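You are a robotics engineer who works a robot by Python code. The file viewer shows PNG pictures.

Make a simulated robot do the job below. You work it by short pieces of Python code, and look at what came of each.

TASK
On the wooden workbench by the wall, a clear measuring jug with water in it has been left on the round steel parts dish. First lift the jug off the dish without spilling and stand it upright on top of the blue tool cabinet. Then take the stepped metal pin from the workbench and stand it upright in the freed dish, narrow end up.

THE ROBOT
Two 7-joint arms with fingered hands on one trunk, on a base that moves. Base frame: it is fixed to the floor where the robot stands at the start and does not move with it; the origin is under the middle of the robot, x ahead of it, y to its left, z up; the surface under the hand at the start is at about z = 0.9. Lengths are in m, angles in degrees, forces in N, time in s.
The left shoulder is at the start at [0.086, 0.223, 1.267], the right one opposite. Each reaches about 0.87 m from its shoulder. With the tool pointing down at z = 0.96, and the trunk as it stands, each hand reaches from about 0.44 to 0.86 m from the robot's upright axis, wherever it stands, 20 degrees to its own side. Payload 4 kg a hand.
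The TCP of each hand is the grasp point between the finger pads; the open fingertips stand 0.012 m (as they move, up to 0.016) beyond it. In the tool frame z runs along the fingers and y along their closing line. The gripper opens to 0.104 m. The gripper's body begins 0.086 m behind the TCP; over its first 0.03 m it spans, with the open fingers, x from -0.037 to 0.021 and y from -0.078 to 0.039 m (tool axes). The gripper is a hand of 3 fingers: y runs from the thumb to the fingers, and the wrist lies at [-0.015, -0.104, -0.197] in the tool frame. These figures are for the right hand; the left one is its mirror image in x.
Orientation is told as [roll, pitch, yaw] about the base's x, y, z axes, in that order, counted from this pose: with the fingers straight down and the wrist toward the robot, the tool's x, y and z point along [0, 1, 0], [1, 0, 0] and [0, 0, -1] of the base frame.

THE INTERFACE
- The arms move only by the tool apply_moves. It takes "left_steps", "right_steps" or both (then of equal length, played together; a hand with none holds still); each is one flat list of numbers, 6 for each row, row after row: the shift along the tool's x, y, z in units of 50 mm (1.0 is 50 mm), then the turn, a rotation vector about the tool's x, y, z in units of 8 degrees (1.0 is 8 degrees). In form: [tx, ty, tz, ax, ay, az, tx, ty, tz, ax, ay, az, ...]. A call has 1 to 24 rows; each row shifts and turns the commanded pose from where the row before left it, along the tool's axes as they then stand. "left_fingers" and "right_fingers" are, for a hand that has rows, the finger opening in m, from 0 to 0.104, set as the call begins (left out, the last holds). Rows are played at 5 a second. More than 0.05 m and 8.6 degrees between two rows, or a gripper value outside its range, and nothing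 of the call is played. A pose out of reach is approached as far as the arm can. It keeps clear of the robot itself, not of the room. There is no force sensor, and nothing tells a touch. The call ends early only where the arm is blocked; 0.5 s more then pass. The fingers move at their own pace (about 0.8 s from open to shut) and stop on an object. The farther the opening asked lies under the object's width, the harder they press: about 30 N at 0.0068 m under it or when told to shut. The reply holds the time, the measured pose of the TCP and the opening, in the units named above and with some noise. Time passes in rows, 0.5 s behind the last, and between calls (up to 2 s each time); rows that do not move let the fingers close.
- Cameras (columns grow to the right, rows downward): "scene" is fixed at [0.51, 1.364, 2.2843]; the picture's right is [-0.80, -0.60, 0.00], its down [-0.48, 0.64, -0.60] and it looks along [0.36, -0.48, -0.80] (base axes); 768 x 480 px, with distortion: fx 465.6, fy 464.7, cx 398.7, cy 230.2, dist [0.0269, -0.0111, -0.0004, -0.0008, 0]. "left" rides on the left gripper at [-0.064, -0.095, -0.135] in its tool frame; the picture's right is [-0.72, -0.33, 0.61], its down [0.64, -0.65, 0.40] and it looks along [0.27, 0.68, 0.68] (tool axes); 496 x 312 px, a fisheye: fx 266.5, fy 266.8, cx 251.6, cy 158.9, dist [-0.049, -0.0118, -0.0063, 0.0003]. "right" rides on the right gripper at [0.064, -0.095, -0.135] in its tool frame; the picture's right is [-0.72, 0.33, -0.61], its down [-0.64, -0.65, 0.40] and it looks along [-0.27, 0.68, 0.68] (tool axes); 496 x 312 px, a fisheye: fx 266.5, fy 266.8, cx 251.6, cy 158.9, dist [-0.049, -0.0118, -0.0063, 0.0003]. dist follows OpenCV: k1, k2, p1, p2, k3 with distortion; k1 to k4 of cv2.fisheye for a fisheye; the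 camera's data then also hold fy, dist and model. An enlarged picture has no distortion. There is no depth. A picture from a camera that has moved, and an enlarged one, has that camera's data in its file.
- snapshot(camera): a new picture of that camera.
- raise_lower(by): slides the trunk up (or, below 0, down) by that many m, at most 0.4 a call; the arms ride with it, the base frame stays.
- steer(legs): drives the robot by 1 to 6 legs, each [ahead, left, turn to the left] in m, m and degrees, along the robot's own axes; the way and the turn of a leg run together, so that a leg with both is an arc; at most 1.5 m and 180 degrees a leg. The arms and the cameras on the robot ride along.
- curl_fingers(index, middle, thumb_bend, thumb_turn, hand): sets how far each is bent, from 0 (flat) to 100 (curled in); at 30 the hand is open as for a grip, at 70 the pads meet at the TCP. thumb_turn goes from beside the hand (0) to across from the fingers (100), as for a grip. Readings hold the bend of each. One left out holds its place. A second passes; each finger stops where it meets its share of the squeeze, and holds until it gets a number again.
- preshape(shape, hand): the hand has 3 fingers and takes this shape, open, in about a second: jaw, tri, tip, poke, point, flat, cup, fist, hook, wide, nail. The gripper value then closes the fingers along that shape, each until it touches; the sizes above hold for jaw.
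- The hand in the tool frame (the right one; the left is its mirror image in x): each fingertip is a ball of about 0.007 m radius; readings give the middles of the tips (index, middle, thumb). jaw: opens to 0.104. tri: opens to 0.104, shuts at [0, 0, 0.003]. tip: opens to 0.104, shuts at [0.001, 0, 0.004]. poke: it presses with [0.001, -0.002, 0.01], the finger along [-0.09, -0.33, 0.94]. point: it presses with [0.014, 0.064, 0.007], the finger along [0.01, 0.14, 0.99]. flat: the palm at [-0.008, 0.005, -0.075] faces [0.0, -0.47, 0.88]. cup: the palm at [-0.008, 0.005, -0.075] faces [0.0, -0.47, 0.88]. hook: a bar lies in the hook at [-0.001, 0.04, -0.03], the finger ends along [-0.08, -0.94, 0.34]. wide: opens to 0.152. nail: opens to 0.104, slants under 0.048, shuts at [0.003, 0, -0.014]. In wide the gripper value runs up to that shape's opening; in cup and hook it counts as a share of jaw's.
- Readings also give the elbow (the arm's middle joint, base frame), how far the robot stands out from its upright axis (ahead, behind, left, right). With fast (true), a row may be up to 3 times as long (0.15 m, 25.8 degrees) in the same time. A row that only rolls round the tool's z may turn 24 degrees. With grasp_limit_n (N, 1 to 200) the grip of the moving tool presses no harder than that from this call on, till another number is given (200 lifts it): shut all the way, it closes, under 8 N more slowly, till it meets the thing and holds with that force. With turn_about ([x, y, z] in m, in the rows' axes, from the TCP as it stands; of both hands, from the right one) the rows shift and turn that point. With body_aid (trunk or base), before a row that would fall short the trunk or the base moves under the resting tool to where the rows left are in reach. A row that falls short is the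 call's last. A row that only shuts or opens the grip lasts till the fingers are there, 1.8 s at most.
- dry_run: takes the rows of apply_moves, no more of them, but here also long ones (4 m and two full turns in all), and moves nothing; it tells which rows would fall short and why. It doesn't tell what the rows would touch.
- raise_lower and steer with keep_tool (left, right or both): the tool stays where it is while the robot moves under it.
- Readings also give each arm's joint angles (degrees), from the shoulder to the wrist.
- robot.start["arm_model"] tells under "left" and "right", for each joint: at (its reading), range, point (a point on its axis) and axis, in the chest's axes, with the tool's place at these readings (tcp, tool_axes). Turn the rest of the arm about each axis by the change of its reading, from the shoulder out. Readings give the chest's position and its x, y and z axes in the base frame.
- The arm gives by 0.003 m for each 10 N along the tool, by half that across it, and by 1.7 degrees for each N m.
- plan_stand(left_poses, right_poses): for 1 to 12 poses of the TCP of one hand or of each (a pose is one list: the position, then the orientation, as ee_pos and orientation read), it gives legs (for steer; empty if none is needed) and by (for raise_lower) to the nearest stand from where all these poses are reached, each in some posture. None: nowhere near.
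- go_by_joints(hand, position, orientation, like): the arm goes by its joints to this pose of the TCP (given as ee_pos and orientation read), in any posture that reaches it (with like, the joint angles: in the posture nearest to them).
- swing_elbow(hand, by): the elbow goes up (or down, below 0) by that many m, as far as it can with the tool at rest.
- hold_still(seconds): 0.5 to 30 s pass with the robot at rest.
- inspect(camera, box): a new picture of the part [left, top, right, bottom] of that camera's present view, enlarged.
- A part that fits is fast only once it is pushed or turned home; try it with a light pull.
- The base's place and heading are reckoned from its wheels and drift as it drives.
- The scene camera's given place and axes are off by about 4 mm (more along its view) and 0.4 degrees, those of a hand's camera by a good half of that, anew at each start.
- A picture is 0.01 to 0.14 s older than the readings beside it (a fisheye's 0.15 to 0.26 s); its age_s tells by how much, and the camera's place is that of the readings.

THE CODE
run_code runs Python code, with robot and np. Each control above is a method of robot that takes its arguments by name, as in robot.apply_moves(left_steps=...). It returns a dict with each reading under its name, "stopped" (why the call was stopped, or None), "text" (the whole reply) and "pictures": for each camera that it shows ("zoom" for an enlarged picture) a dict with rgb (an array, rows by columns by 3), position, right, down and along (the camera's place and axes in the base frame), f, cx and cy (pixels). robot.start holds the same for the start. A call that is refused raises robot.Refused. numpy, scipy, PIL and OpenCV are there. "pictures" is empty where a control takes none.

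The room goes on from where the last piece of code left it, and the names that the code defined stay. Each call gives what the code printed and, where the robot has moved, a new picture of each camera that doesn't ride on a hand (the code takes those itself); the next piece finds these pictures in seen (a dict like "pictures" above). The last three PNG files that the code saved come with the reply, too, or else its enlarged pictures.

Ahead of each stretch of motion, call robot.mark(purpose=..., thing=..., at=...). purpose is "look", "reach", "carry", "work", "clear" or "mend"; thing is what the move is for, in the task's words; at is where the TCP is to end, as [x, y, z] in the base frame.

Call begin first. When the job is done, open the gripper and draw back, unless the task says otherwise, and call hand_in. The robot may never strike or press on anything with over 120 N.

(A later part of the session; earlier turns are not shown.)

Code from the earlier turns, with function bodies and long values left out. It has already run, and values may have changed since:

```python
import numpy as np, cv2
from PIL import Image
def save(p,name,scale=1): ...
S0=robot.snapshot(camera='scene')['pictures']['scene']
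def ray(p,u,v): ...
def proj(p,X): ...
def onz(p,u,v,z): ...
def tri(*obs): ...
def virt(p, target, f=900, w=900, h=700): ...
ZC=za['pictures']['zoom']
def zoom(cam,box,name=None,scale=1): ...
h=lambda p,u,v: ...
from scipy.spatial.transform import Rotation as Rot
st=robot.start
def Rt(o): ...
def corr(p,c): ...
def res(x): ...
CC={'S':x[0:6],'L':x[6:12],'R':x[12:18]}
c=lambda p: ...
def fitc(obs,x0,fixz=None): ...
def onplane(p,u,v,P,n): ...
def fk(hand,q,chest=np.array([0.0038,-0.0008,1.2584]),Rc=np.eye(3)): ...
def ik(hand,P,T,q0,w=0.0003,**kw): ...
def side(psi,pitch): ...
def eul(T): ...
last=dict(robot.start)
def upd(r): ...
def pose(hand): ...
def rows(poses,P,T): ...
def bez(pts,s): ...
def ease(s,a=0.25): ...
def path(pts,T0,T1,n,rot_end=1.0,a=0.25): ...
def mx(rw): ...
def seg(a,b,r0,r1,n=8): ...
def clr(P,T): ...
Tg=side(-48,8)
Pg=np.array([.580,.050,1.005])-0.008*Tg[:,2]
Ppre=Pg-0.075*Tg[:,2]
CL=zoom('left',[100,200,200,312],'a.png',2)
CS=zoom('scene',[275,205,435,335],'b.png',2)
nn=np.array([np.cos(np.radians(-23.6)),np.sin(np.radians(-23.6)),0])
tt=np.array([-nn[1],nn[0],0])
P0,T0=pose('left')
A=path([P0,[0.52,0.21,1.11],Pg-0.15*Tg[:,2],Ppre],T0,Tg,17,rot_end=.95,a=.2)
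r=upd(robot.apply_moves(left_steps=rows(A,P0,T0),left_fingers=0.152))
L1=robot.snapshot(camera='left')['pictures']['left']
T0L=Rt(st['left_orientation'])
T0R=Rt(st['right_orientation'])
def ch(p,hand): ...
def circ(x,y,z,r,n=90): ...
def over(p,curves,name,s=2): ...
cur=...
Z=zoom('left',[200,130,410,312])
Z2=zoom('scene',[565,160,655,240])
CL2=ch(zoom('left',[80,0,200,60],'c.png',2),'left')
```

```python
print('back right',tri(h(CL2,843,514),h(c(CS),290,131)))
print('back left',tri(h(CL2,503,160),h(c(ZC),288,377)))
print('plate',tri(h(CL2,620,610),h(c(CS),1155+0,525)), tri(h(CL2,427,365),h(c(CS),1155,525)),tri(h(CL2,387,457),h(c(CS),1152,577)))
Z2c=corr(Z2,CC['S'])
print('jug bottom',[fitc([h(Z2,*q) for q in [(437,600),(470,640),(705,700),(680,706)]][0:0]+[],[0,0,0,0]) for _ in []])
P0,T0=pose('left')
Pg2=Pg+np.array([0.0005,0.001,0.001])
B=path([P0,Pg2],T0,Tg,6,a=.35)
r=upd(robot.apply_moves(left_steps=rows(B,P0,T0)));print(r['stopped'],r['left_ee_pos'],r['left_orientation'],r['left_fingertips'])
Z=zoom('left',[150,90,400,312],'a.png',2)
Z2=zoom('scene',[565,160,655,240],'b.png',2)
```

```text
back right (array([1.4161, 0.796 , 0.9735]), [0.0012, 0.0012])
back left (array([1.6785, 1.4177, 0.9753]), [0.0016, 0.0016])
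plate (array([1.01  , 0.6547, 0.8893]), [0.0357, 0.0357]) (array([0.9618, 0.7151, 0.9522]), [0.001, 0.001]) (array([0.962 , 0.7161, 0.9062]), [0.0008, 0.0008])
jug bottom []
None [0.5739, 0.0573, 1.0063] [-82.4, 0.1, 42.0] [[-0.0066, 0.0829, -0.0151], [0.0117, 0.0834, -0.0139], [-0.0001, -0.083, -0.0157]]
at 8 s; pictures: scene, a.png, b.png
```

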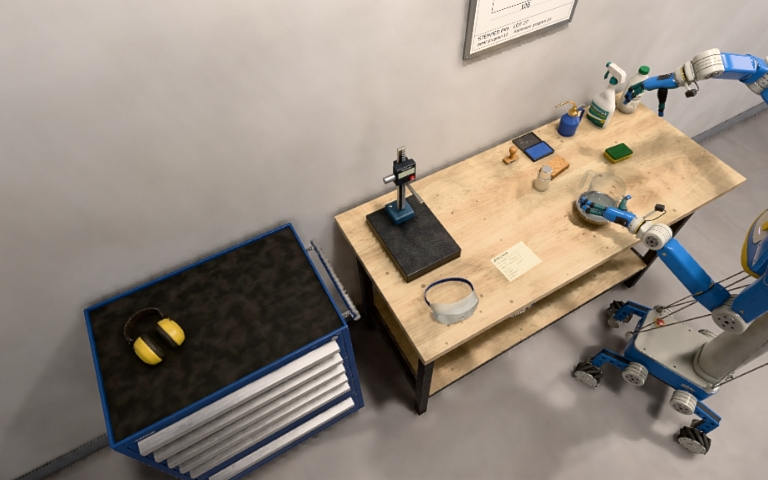

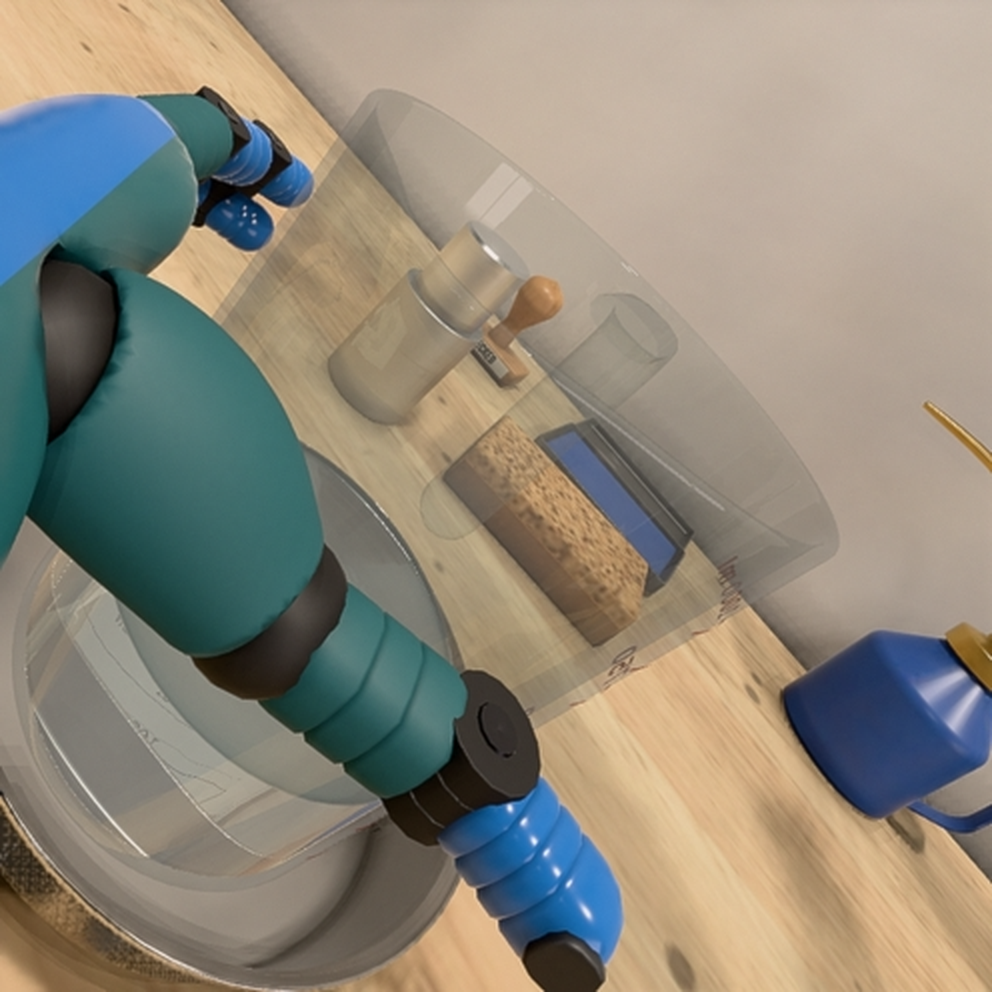

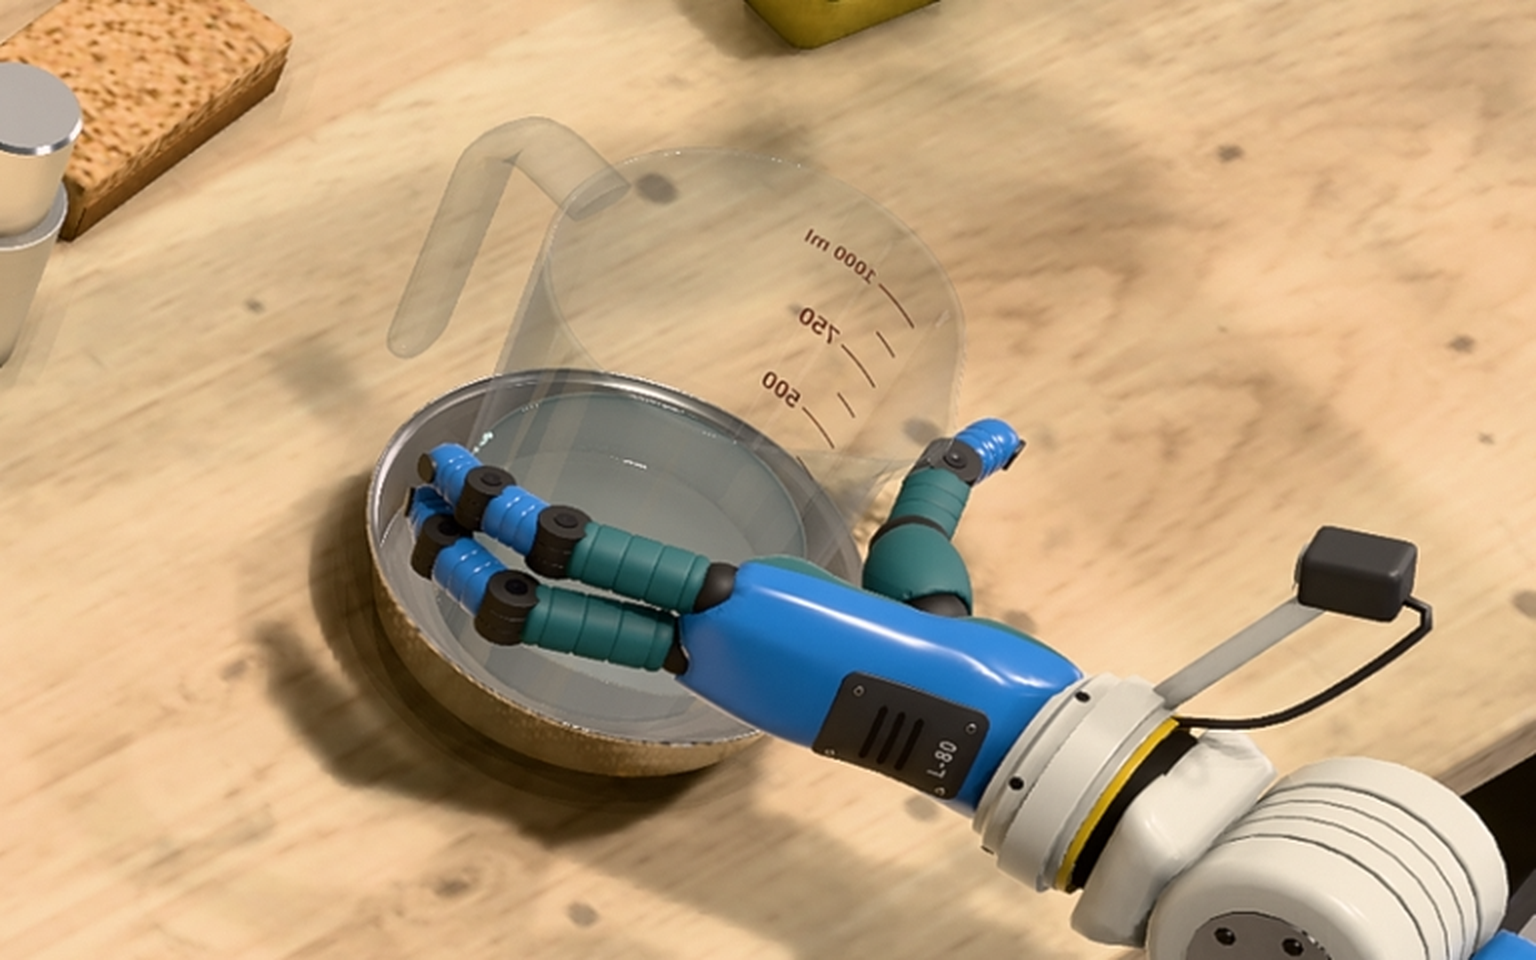

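```python
r=upd(robot.apply_moves(left_steps=[0,0,0.08,0,0,0]+[0]*6*5,left_fingers=0.0,grasp_limit_n=20));print(r['text'])
Z=zoom('left',[150,90,400,312],'a.png',2)
Z2=zoom('scene',[565,160,655,240]);over(corr(Z2,CC['S']),cur[:3],'b.png')
```

```text
time_s: 9.5
left_ee_pos: [0.5761, 0.0545, 1.0068]
left_orientation: [-82.3, 0.0, 42.1]
left_grip_width: 0.1292
left_shape: wide
left_bend: [28.0, 29.0, 0.0, 100.0]
left_fingertips: [[-0.0057, 0.0632, -0.0007], [0.01, 0.0596, 0.0039], [-0.0003, -0.0827, -0.0145]]
left_joint angles: [-6.5, -1.9, -16.8, 115.1, -9.7, -25.8, 91.1]
left_elbow: [0.0622, 0.2072, 0.9396]
right_ee_pos: [0.6103, -0.1586, 1.2432]
right_orientation: [0.0, 0.0, 0.0]
right_grip_width: 0.1035
right_shape: jaw
right_bend: [30.0, 30.0, 30.0, 97.0]
right_fingertips: [[0.0059, 0.0577, 0.0027], [-0.0109, 0.0588, 0.0041], [-0.0001, -0.0594, 0.0027]]
right_joint angles: [83.4, 62.1, -51.5, 102.6, -109.2, 89.5, -124.0]
right_elbow: [0.3356, -0.4213, 1.3318]
left joints allow a turn about the tool's z of: [300.0, -20.0]
trunk travel left (down, up): [-0.675, 0.265]
robot x, y, heading: [0.0011, 0.0032, 0.1]
stands out: [0.687, 0.335, 0.296, 0.496]
chest position: [0.0021, -0.0018, 1.2583]
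chest axes: [[1.0, 0.0, -0.002], [0.0, 1.0, 0.0007], [0.002, -0.0007, 1.0]]
at 10 s; pictures: scene, a.png, b.png
```

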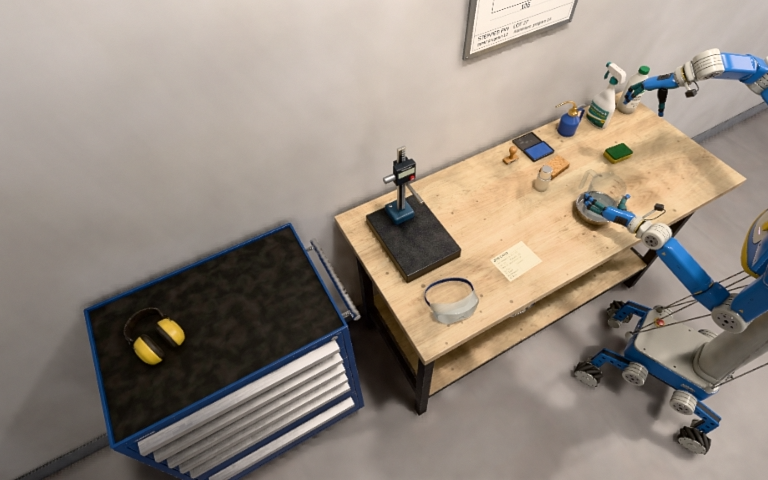

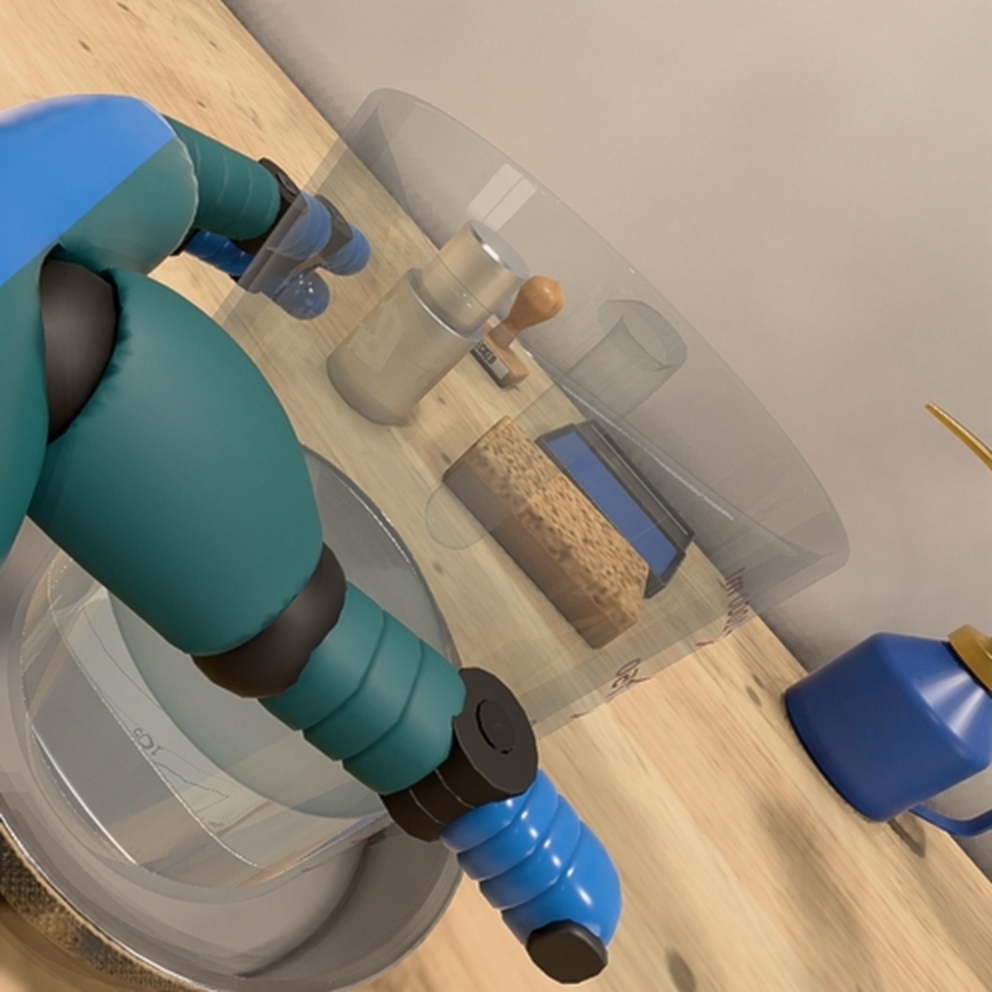

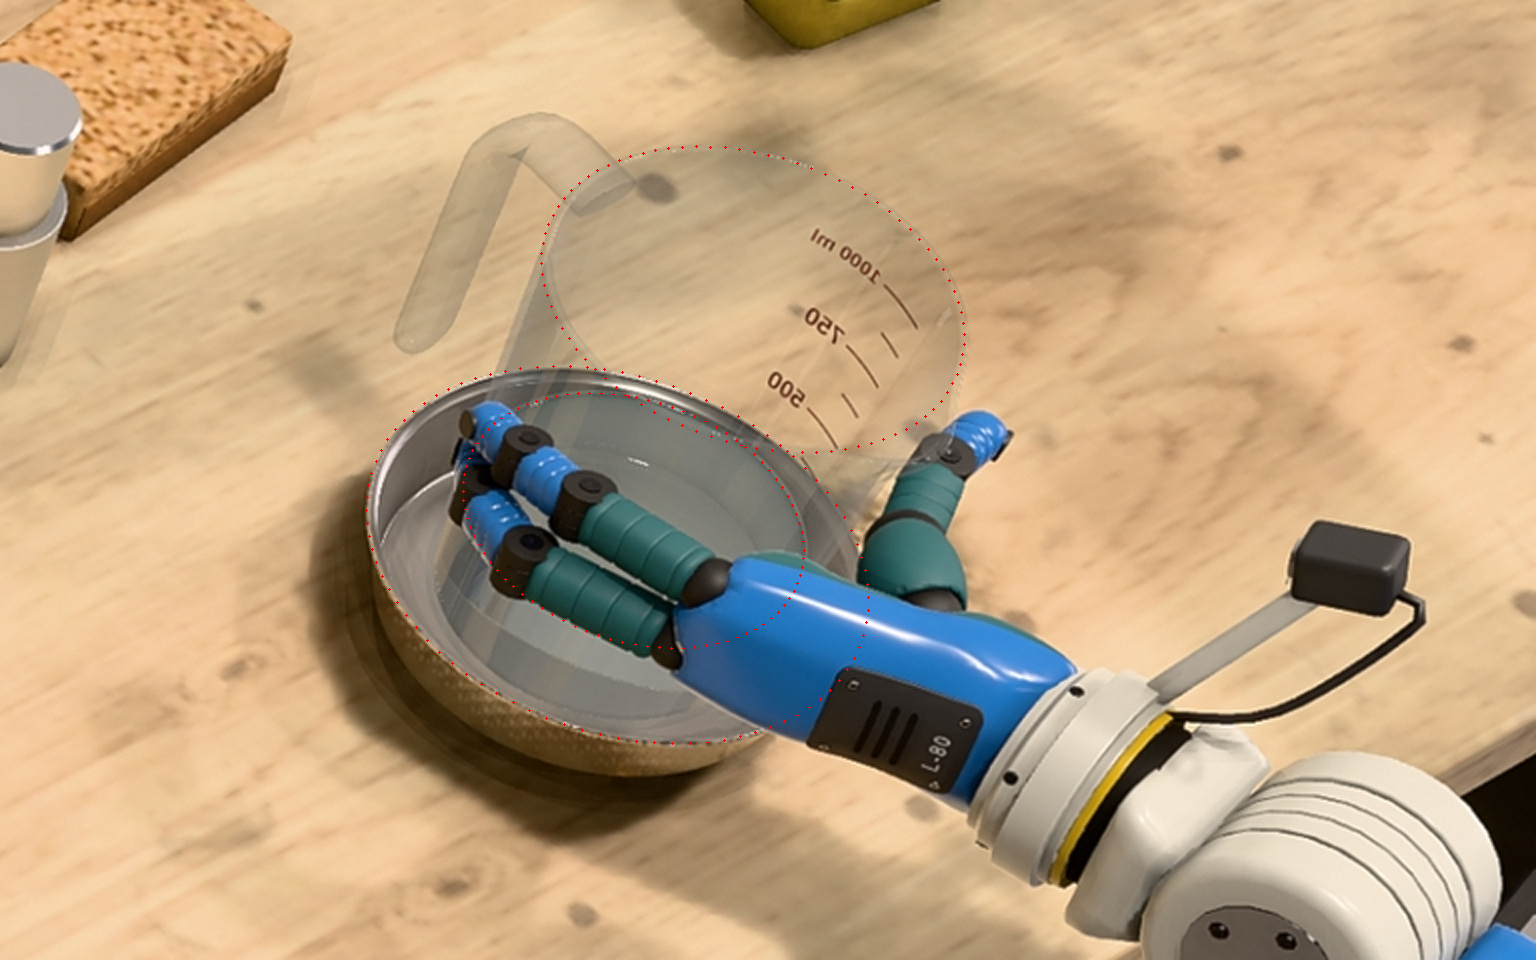

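```python
P,T=pose('left')
def rect(p,P,T,x=0.0,s=5000,name='a.png',extra=[]):
    W=1100;H=900
    yy=0.11-np.arange(W)/s;zz=0.07-np.arange(H)/s
    Y,Zz=np.meshgrid(yy,zz)
    X=P+x*T[:,0]+Y[...,None]*T[:,1]+Zz[...,None]*T[:,2]
    q=proj(p,X.reshape(-1,3)).reshape(H,W,2).astype(np.float32)
    im=cv2.remap(p['rgb'],q[...,0],q[...,1],cv2.INTER_CUBIC)
    for v in np.arange(-0.1,0.11,0.02):
        u=int((0.11-v)*s);cv2.line(im,(u,0),(u,H),(255,255,255),1);cv2.putText(im,'%.2f'%v,(u,15),0,.5,(0,0,0),1)
        u=int((0.07-v)*s);cv2.line(im,(0,u),(W,u),(255,255,255),1);cv2.putText(im,'%.2f'%v,(0,u),0,.5,(0,0,0),1)
    for cv in extra:
        for q in (cv-P)@T: cv2.circle(im,(int((0.11-q[1])*s),int((0.07-q[2])*s)),2,(255,0,0),-1)
    for q in last['left_fingertips']: cv2.circle(im,(int((0.11-q[1])*s),int((0.07-q[2])*s)),35,(0,255,0),1)
    Image.fromarray(im).save(name)
rect(corr(Z2,CC['S']),P,T,extra=[circ(.579,.0495,1.005,.0545)])
ZR3=zoom('right',[0,110,110,260],'b.png',2)
```

```text
at 10 s; pictures: a.png, b.png
```

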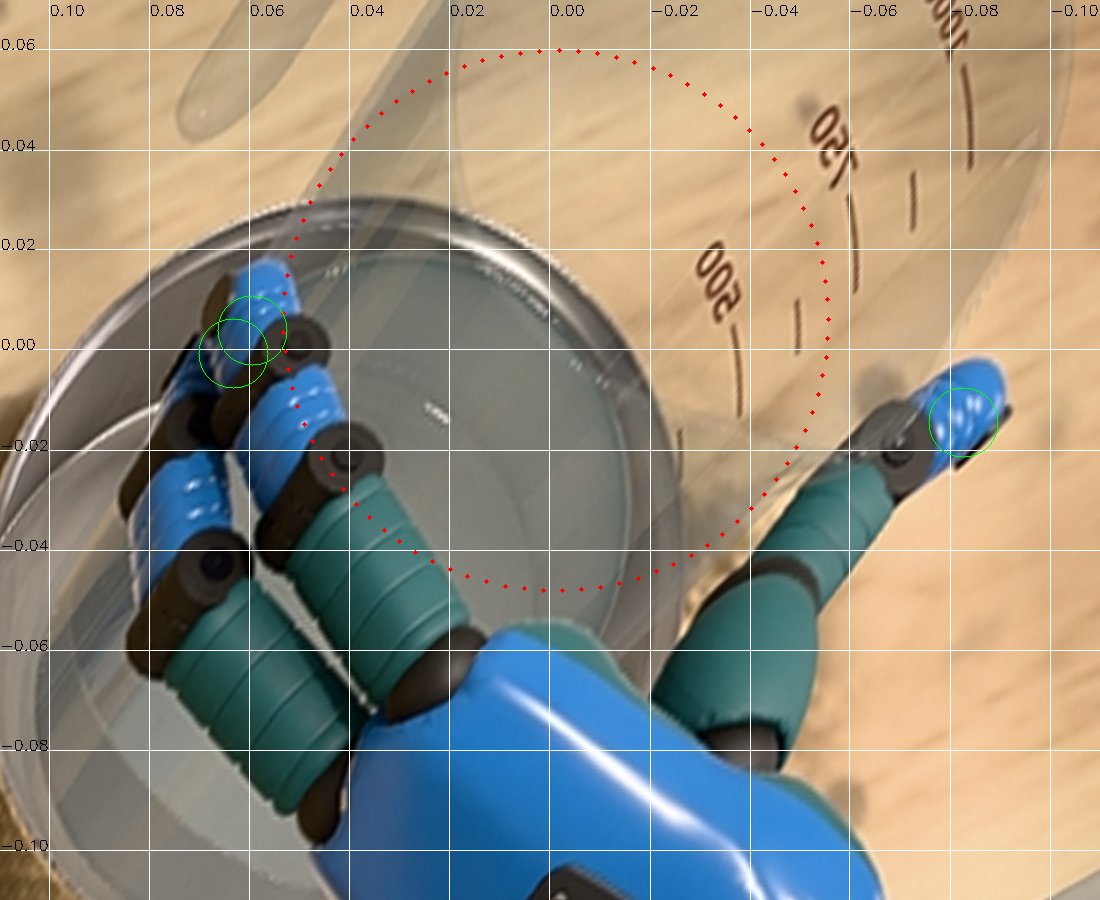

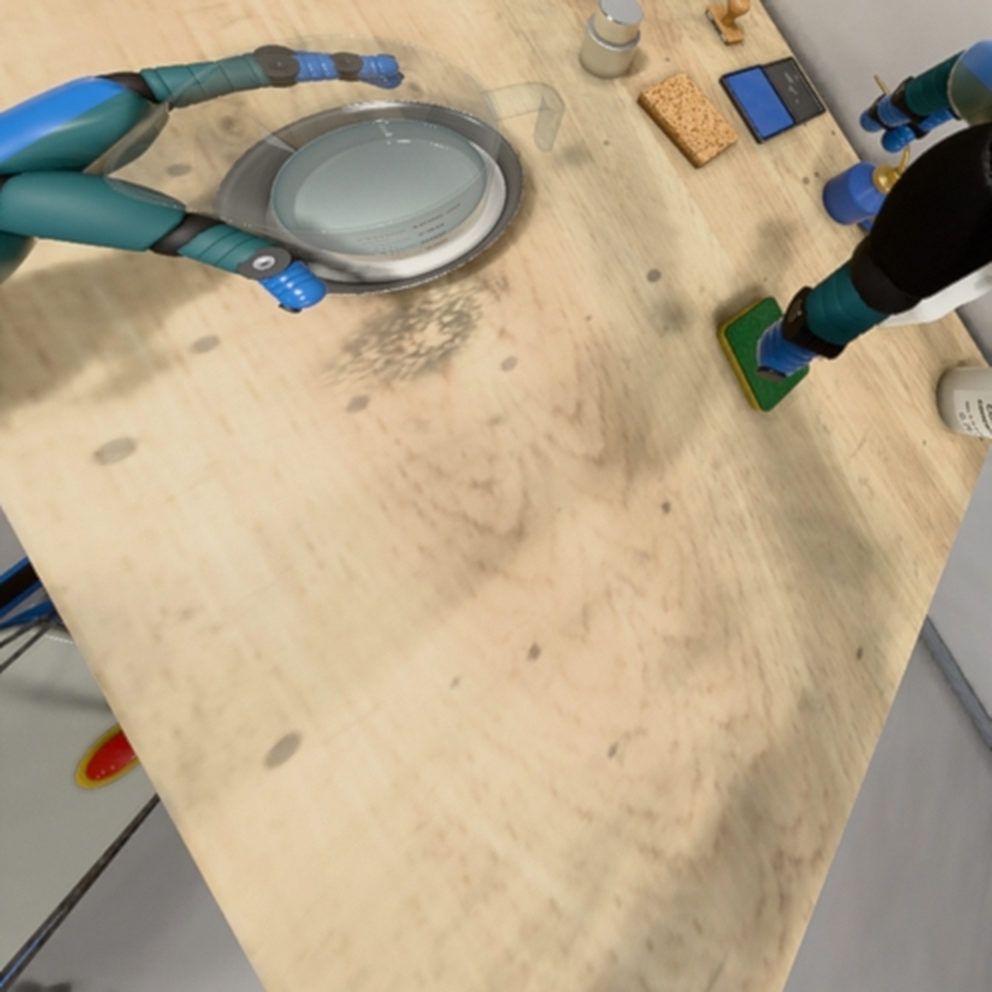

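```python
robot.mark(purpose='mend',thing='measuring jug',at=[float(v) for v in P+T@np.array([0,-.009,-.004])])
r=upd(robot.apply_moves(left_steps=[0]*6+[0,-0.09,-0.05,0,0,0]+[0,-0.09,-0.03,0,0,0],left_fingers=0.152));print(r['left_grip_width'],r['left_ee_pos'])
r=upd(robot.apply_moves(left_steps=[0]*6*5,left_fingers=0.0,grasp_limit_n=20))
def brief(r,hd):
    print(r['time_s'],r['stopped'],*[ (k,r[hd+'_'+k]) for k in('ee_pos','orientation','grip_width','bend','fingertips','joint angles','elbow')],r['robot x, y, heading'],r['chest position'],sep='\n')
brief(r,'left')
P,T=pose('left')
Z=zoom('left',[150,90,400,312],'b.png',2)
Z2=zoom('scene',[565,160,655,240]);over(corr(Z2,CC['S']),cur[:3],'c.png')
rect(corr(Z2,CC['S']),P,T,extra=[circ(.579,.0495,1.005,.0545)])
```

```text
0.1518 [0.5675, 0.0515, 1.005]
14.1
None
('ee_pos', [0.5675, 0.0516, 1.0047])
('orientation', [-82.3, 0.0, 41.9])
('grip_width', 0.1115)
('bend', [28.0, 28.0, 32.0, 98.0])
('fingertips', [[-0.006, 0.0647, -0.0009], [0.0114, 0.0639, 0.0017], [0.0003, -0.0551, 0.0027]])
('joint angles', [-7.9, -1.6, -18.0, 116.4, -11.5, -25.8, 92.6])
('elbow', [0.0546, 0.2066, 0.9381])
[0.0011, 0.0032, 0.1]
[0.002, -0.0017, 1.2585]
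at 14 s; pictures: scene, b.png, c.png, a.png
```

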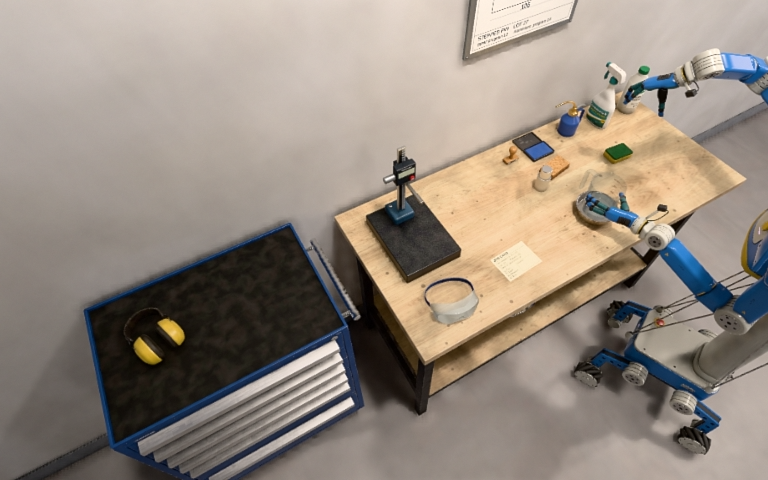

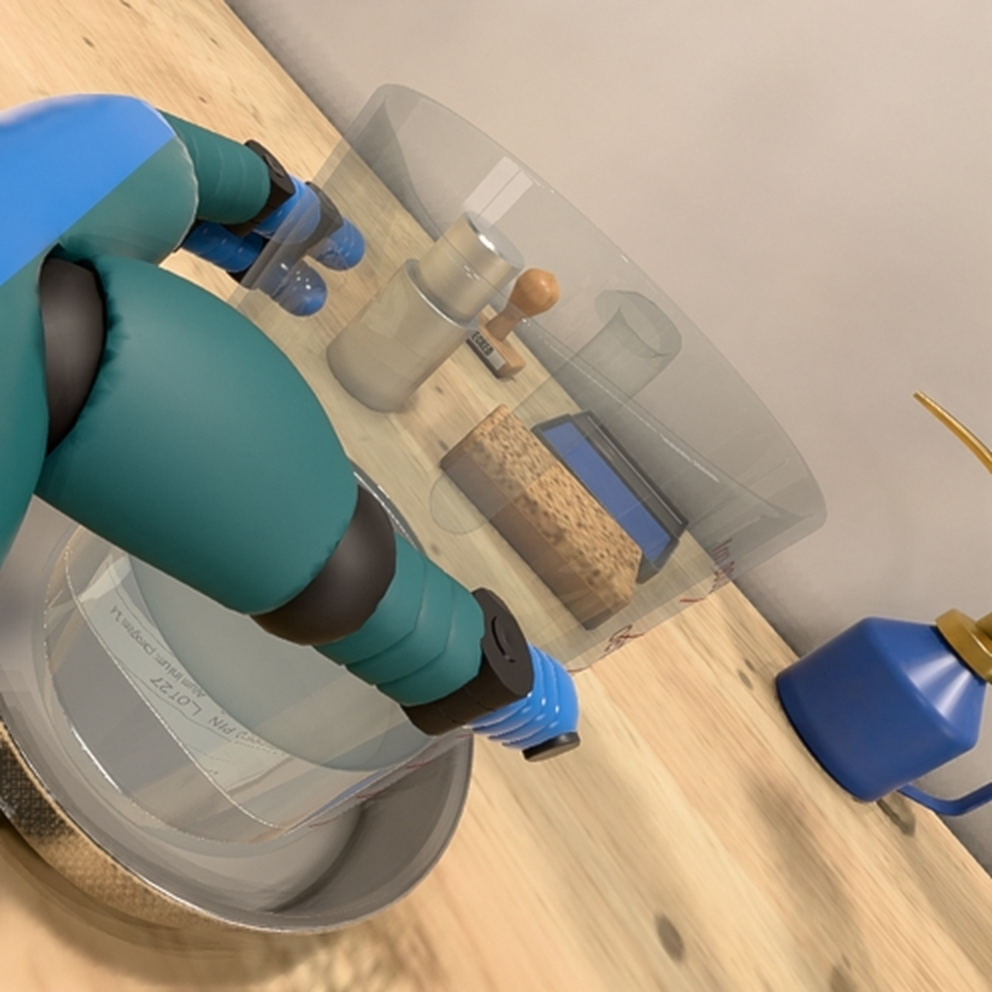

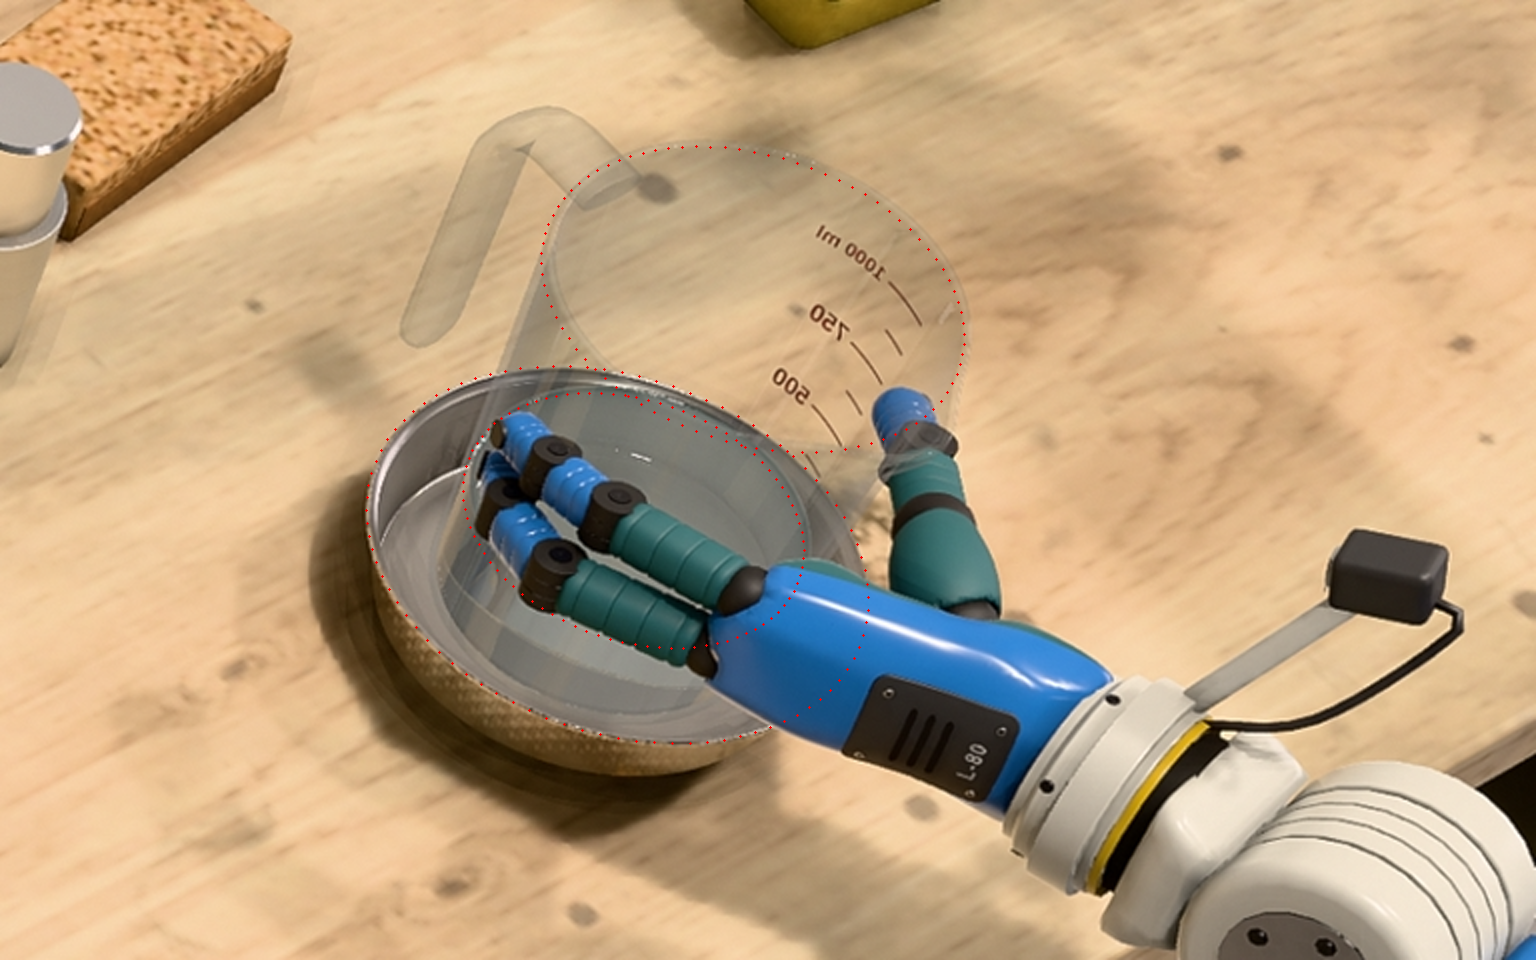

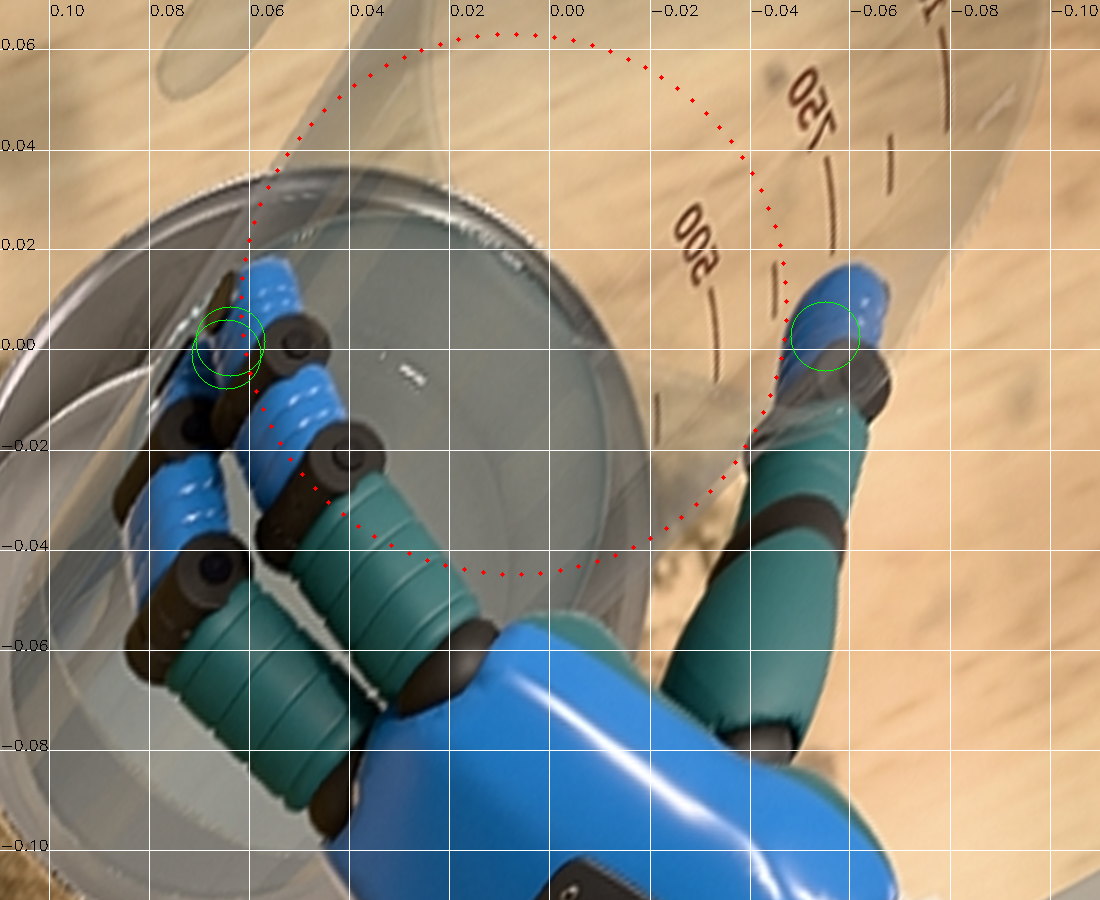

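```python
Pgr,Tgr=pose('left');Zg=Z
robot.mark(purpose='carry',thing='measuring jug',at=[1.17,1.08,1.06])
P0,T0=pose('left')
r=upd(robot.apply_moves(left_steps=rows(path([P0,P0+[0,0,.022]],T0,T0,4,a=.4),P0,T0)));brief(r,'left')
P,T=pose('left')
Z=zoom('left',[150,90,400,312],'b.png',2)
dz=P-Pgr
Z2=zoom('scene',[565,150,655,240]);over(corr(Z2,CC['S']),[circ(.579+dz[0],.049+dz[1],1.059+dz[2],.0595),cur[1],circ(.579+dz[0],.049+dz[1],.9574+dz[2],.0506)],'c.png')
```

```text
15.7
None
('ee_pos', [0.5675, 0.0519, 1.0286])
('orientation', [-82.2, 0.1, 41.9])
('grip_width', 0.1062)
('bend', [29.0, 28.0, 33.0, 98.0])
('fingertips', [[-0.0053, 0.064, -0.0006], [0.0123, 0.0626, 0.0013], [0.0004, -0.056, 0.0034]])
('joint angles', [-5.6, 1.5, -19.7, 119.6, -14.5, -30.9, 98.3])
('elbow', [0.0651, 0.2245, 0.9393])
[0.0011, 0.0032, 0.1]
[0.0033, -0.0011, 1.2594]
at 16 s; pictures: scene, b.png, c.png
```

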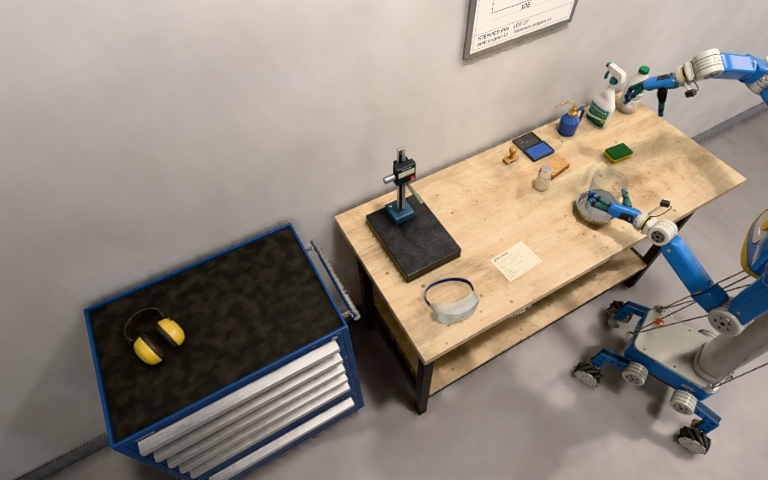

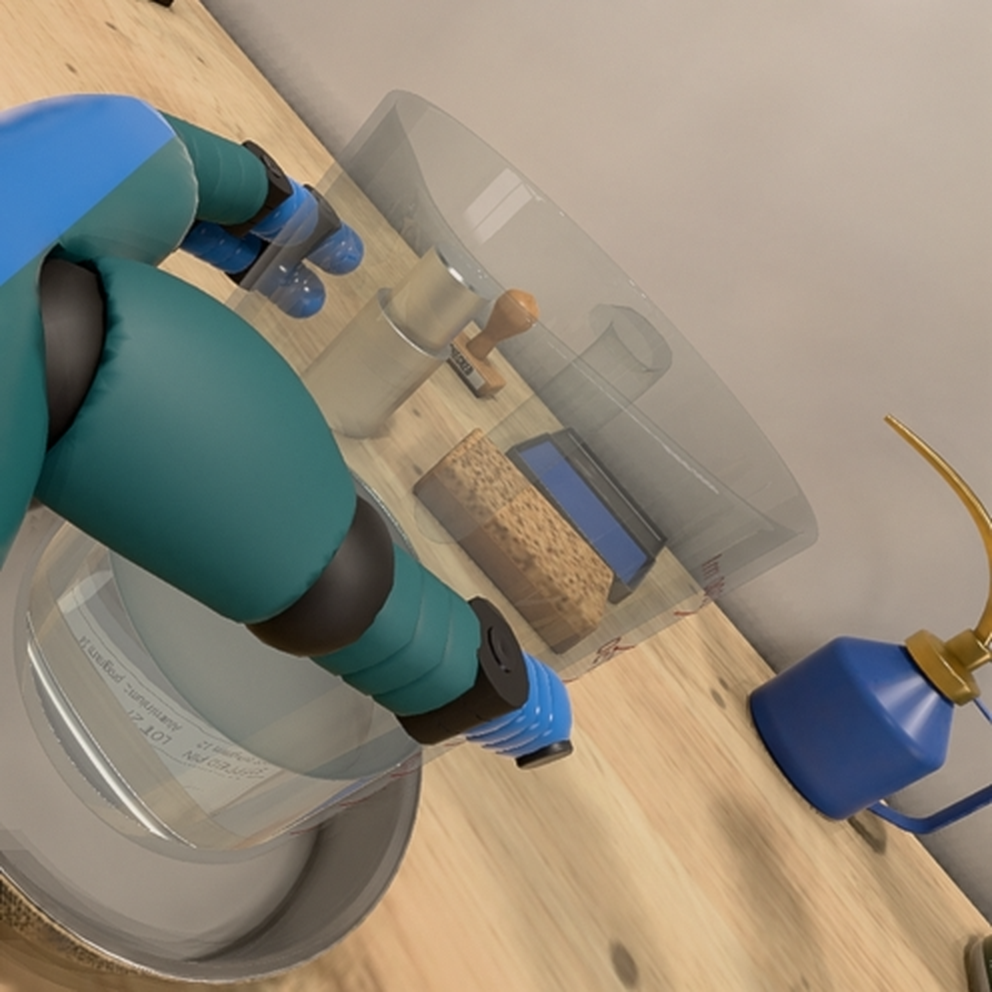

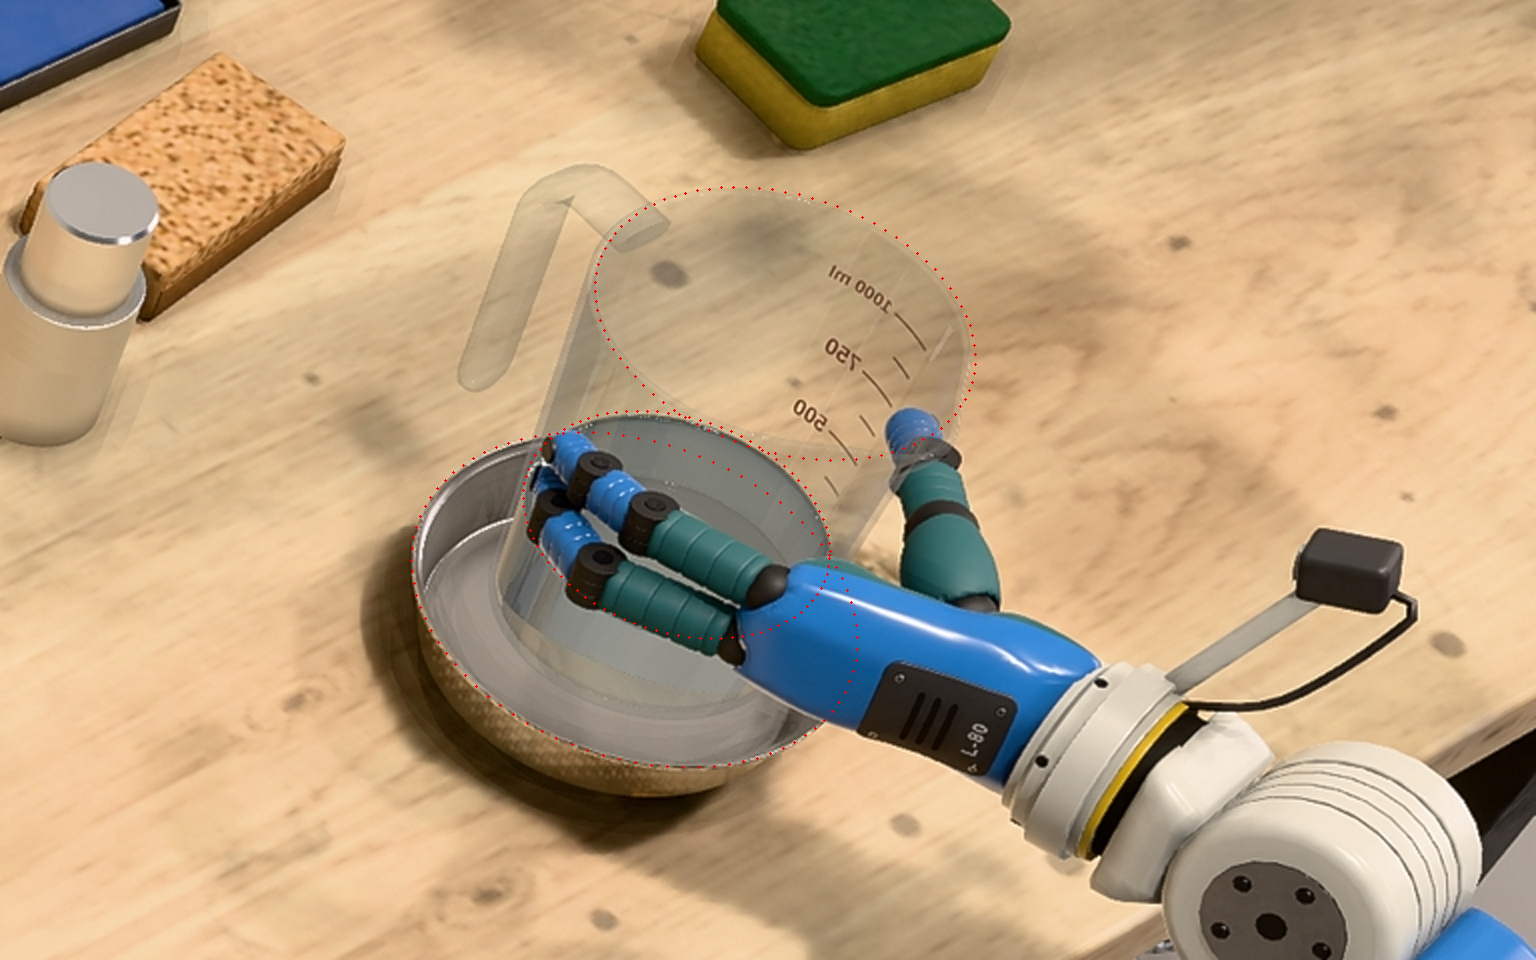

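```python
G=zoom('scene',[375,140,440,225],'a.png',1);G=corr(G,CC['S'])
def nt(X): return np.array([X@nn,X@tt,X[2]])
X,e=tri(h(CL2,945,160),(c(S0),421,200));print('scriber',X,e,nt(X))
def base(n0,t0,hd): return n0*nn+t0*tt,Rot.from_euler('z',hd,degrees=True).as_matrix()
tgt=0.66*nn+1.44*tt+[0,0,1.055]
def down(yaw,tilt=0): return Rot.from_euler('z',yaw,degrees=True).as_matrix()@Rt([0,tilt,0])
for t0 in (.72,.78,.84):
    b,Rb=base(0,t0,-23.6);kw=dict(chest=b+[0,0,1.2584],Rc=Rb)
    for psi in (-35,-20):
        q,e=ik('left',tgt,side(psi,8),last['left_joint angles'],**kw);print(t0,'L',psi,q.round(0),round(e,3))
    for yaw in (-23.6,-45):
      for X in ([.798,.051,.985],[.58,.05,.995]):
        q,e=ik('right',np.array(X),down(yaw),last['right_joint angles'],**kw);print(t0,'R',yaw,q.round(0),round(e,3))
P0,T0=pose('left')
Tc=Rot.from_euler('z',33,degrees=True).as_matrix()@T0
Pc=np.array([0.53,0.42,1.14])
Cpath=path([P0,P0+[0,0,.11],[.56,.10,1.14],[.54,.25,1.14],Pc],T0,T0,20,a=.25)
Cpath=[(p,Rot.from_euler('z',33*np.clip((p[1]-P0[1])/(Pc[1]-P0[1]),0,1),degrees=True).as_matrix()@T0) for p,_ in Cpath]
for p,_ in Cpath[:9]:print(p)
rw=rows(Cpath,P0,T0);print(mx(rw));print(robot.dry_run(left_steps=rw)['text'])
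```

```text
scriber [1.0142 0.5767 1.1669] [0.0033, 0.0033] [0.6985 0.9345 1.1669]
0.72 L -35 [ 20.  47.  23.  52.  75. -14.  41.] 0.004
0.72 L -20 [ 21.  38.  27.  61.  -8. -18. 116.] 0.0
0.72 R -23.6 [  57.   62.  -58.   73. -114.   50. -152.] 0.0
0.72 R -23.6 [  51.  103.  -74.  112. -110.   31. -140.] 0.0
0.72 R -45 [  60.   60.  -61.   76. -128.   61. -122.] 0.0
0.72 R -45 [  50.  100.  -70.  117. -127.   47. -107.] 0.0
0.78 L -35 [ 11.  49.  11.  69.  14. -12. 116.] 0.0
0.78 L -20 [ 18.  30.  28.  75. -15. -25. 117.] 0.0
0.78 R -23.6 [  55.   64.  -54.   66. -107.   49. -164.] 0.0
0.78 R -23.6 [  49.  104.  -75.  103.  -92.   26. -161.] 0.001
0.78 R -45 [  58.   63.  -60.   71. -123.   56. -131.] 0.0
0.78 R -45 [  50.  103.  -74.  109. -120.   38. -117.] 0.0
0.84 L -35 [  9.  39.  17.  81.   7. -21. 112.] 0.0
0.84 L -20 [ 16.  22.  27.  85. -22. -31. 118.] 0.0
0.84 R -23.6 [  64.   68.  -74.   60.  -90.   39. -172.] 0.072
0.84 R -23.6 [   7.   99.  -27.   94.  -89.   33. -172.] 0.107
0.84 R -45 [  57.   65.  -58.   63. -117.   52. -141.] 0.0
0.84 R -45 [  50.  104.  -76.   99. -108.   32. -131.] 0.0
[0.5675 0.0519 1.0315]
[0.5675 0.0521 1.0399]
[0.5673 0.053  1.0527]
[0.567  0.0554 1.0686]
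[0.5662 0.0608 1.0857]
[0.5649 0.0699 1.1009]
[0.5631 0.0826 1.1127]
[0.561  0.0989 1.1216]
[0.5584 0.1188 1.1281]
(20, np.float64(0.03994933000510844), np.float64(3.5667792689184687))
every row is in reach
left fingertips at the last pose, as now bent (base frame): [[0.546, 0.481, 1.146], [0.546, 0.48, 1.129], [0.518, 0.364, 1.139]]
at 16 s; pictures: scene, a.png
```

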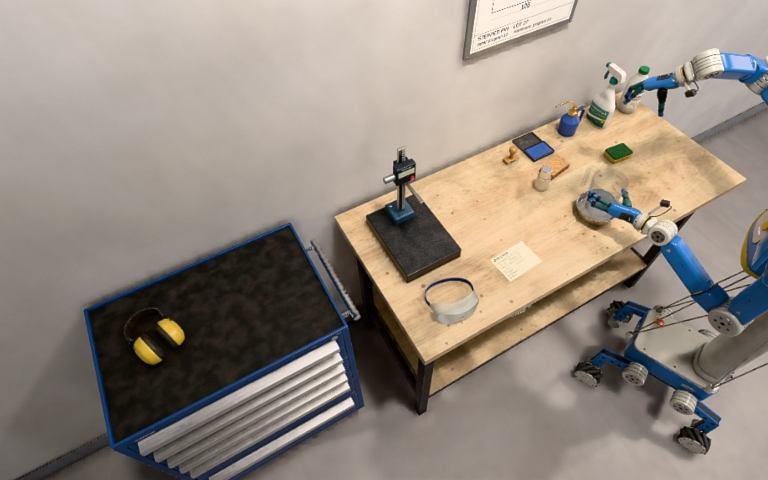

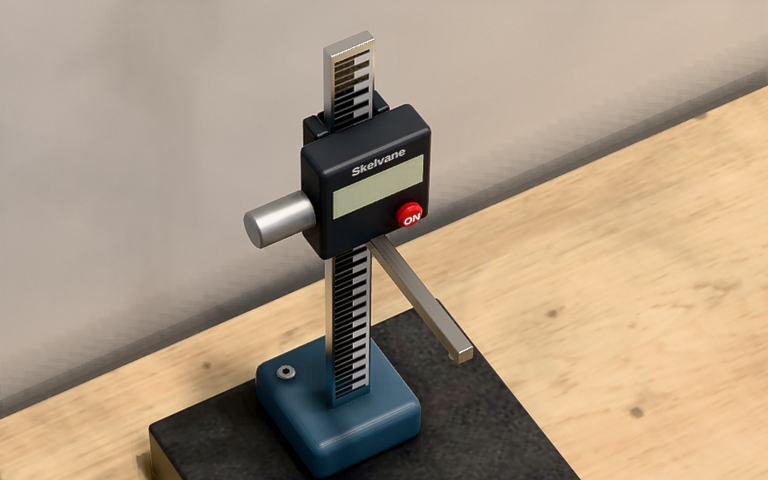

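```python
Zprev=Z
r=upd(robot.apply_moves(left_steps=rw));brief(r,'left')
Z=zoom('left',[150,90,400,312],'b.png',2)
L2=robot.snapshot(camera='left')['pictures']['left'];save(L2,'a.png',2)
DS=zoom('scene',[565,175,630,235],'c.png',2)
```

```text
21.0
None
('ee_pos', [0.5282, 0.4208, 1.1398])
('orientation', [-82.3, 0.3, 75.2])
('grip_width', 0.106)
('bend', [28.0, 28.0, 32.0, 98.0])
('fingertips', [[-0.005, 0.0646, -0.0012], [0.0129, 0.0644, 0.001], [-0.0004, -0.0547, 0.003]])
('joint angles', [-10.4, 27.3, 18.2, 134.8, -0.6, -50.6, 115.2])
('elbow', [0.0331, 0.3806, 0.9801])
[0.0011, 0.0032, 0.1]
[0.0027, 0.0012, 1.2606]
at 21 s; pictures: scene, b.png, a.png, c.png
```

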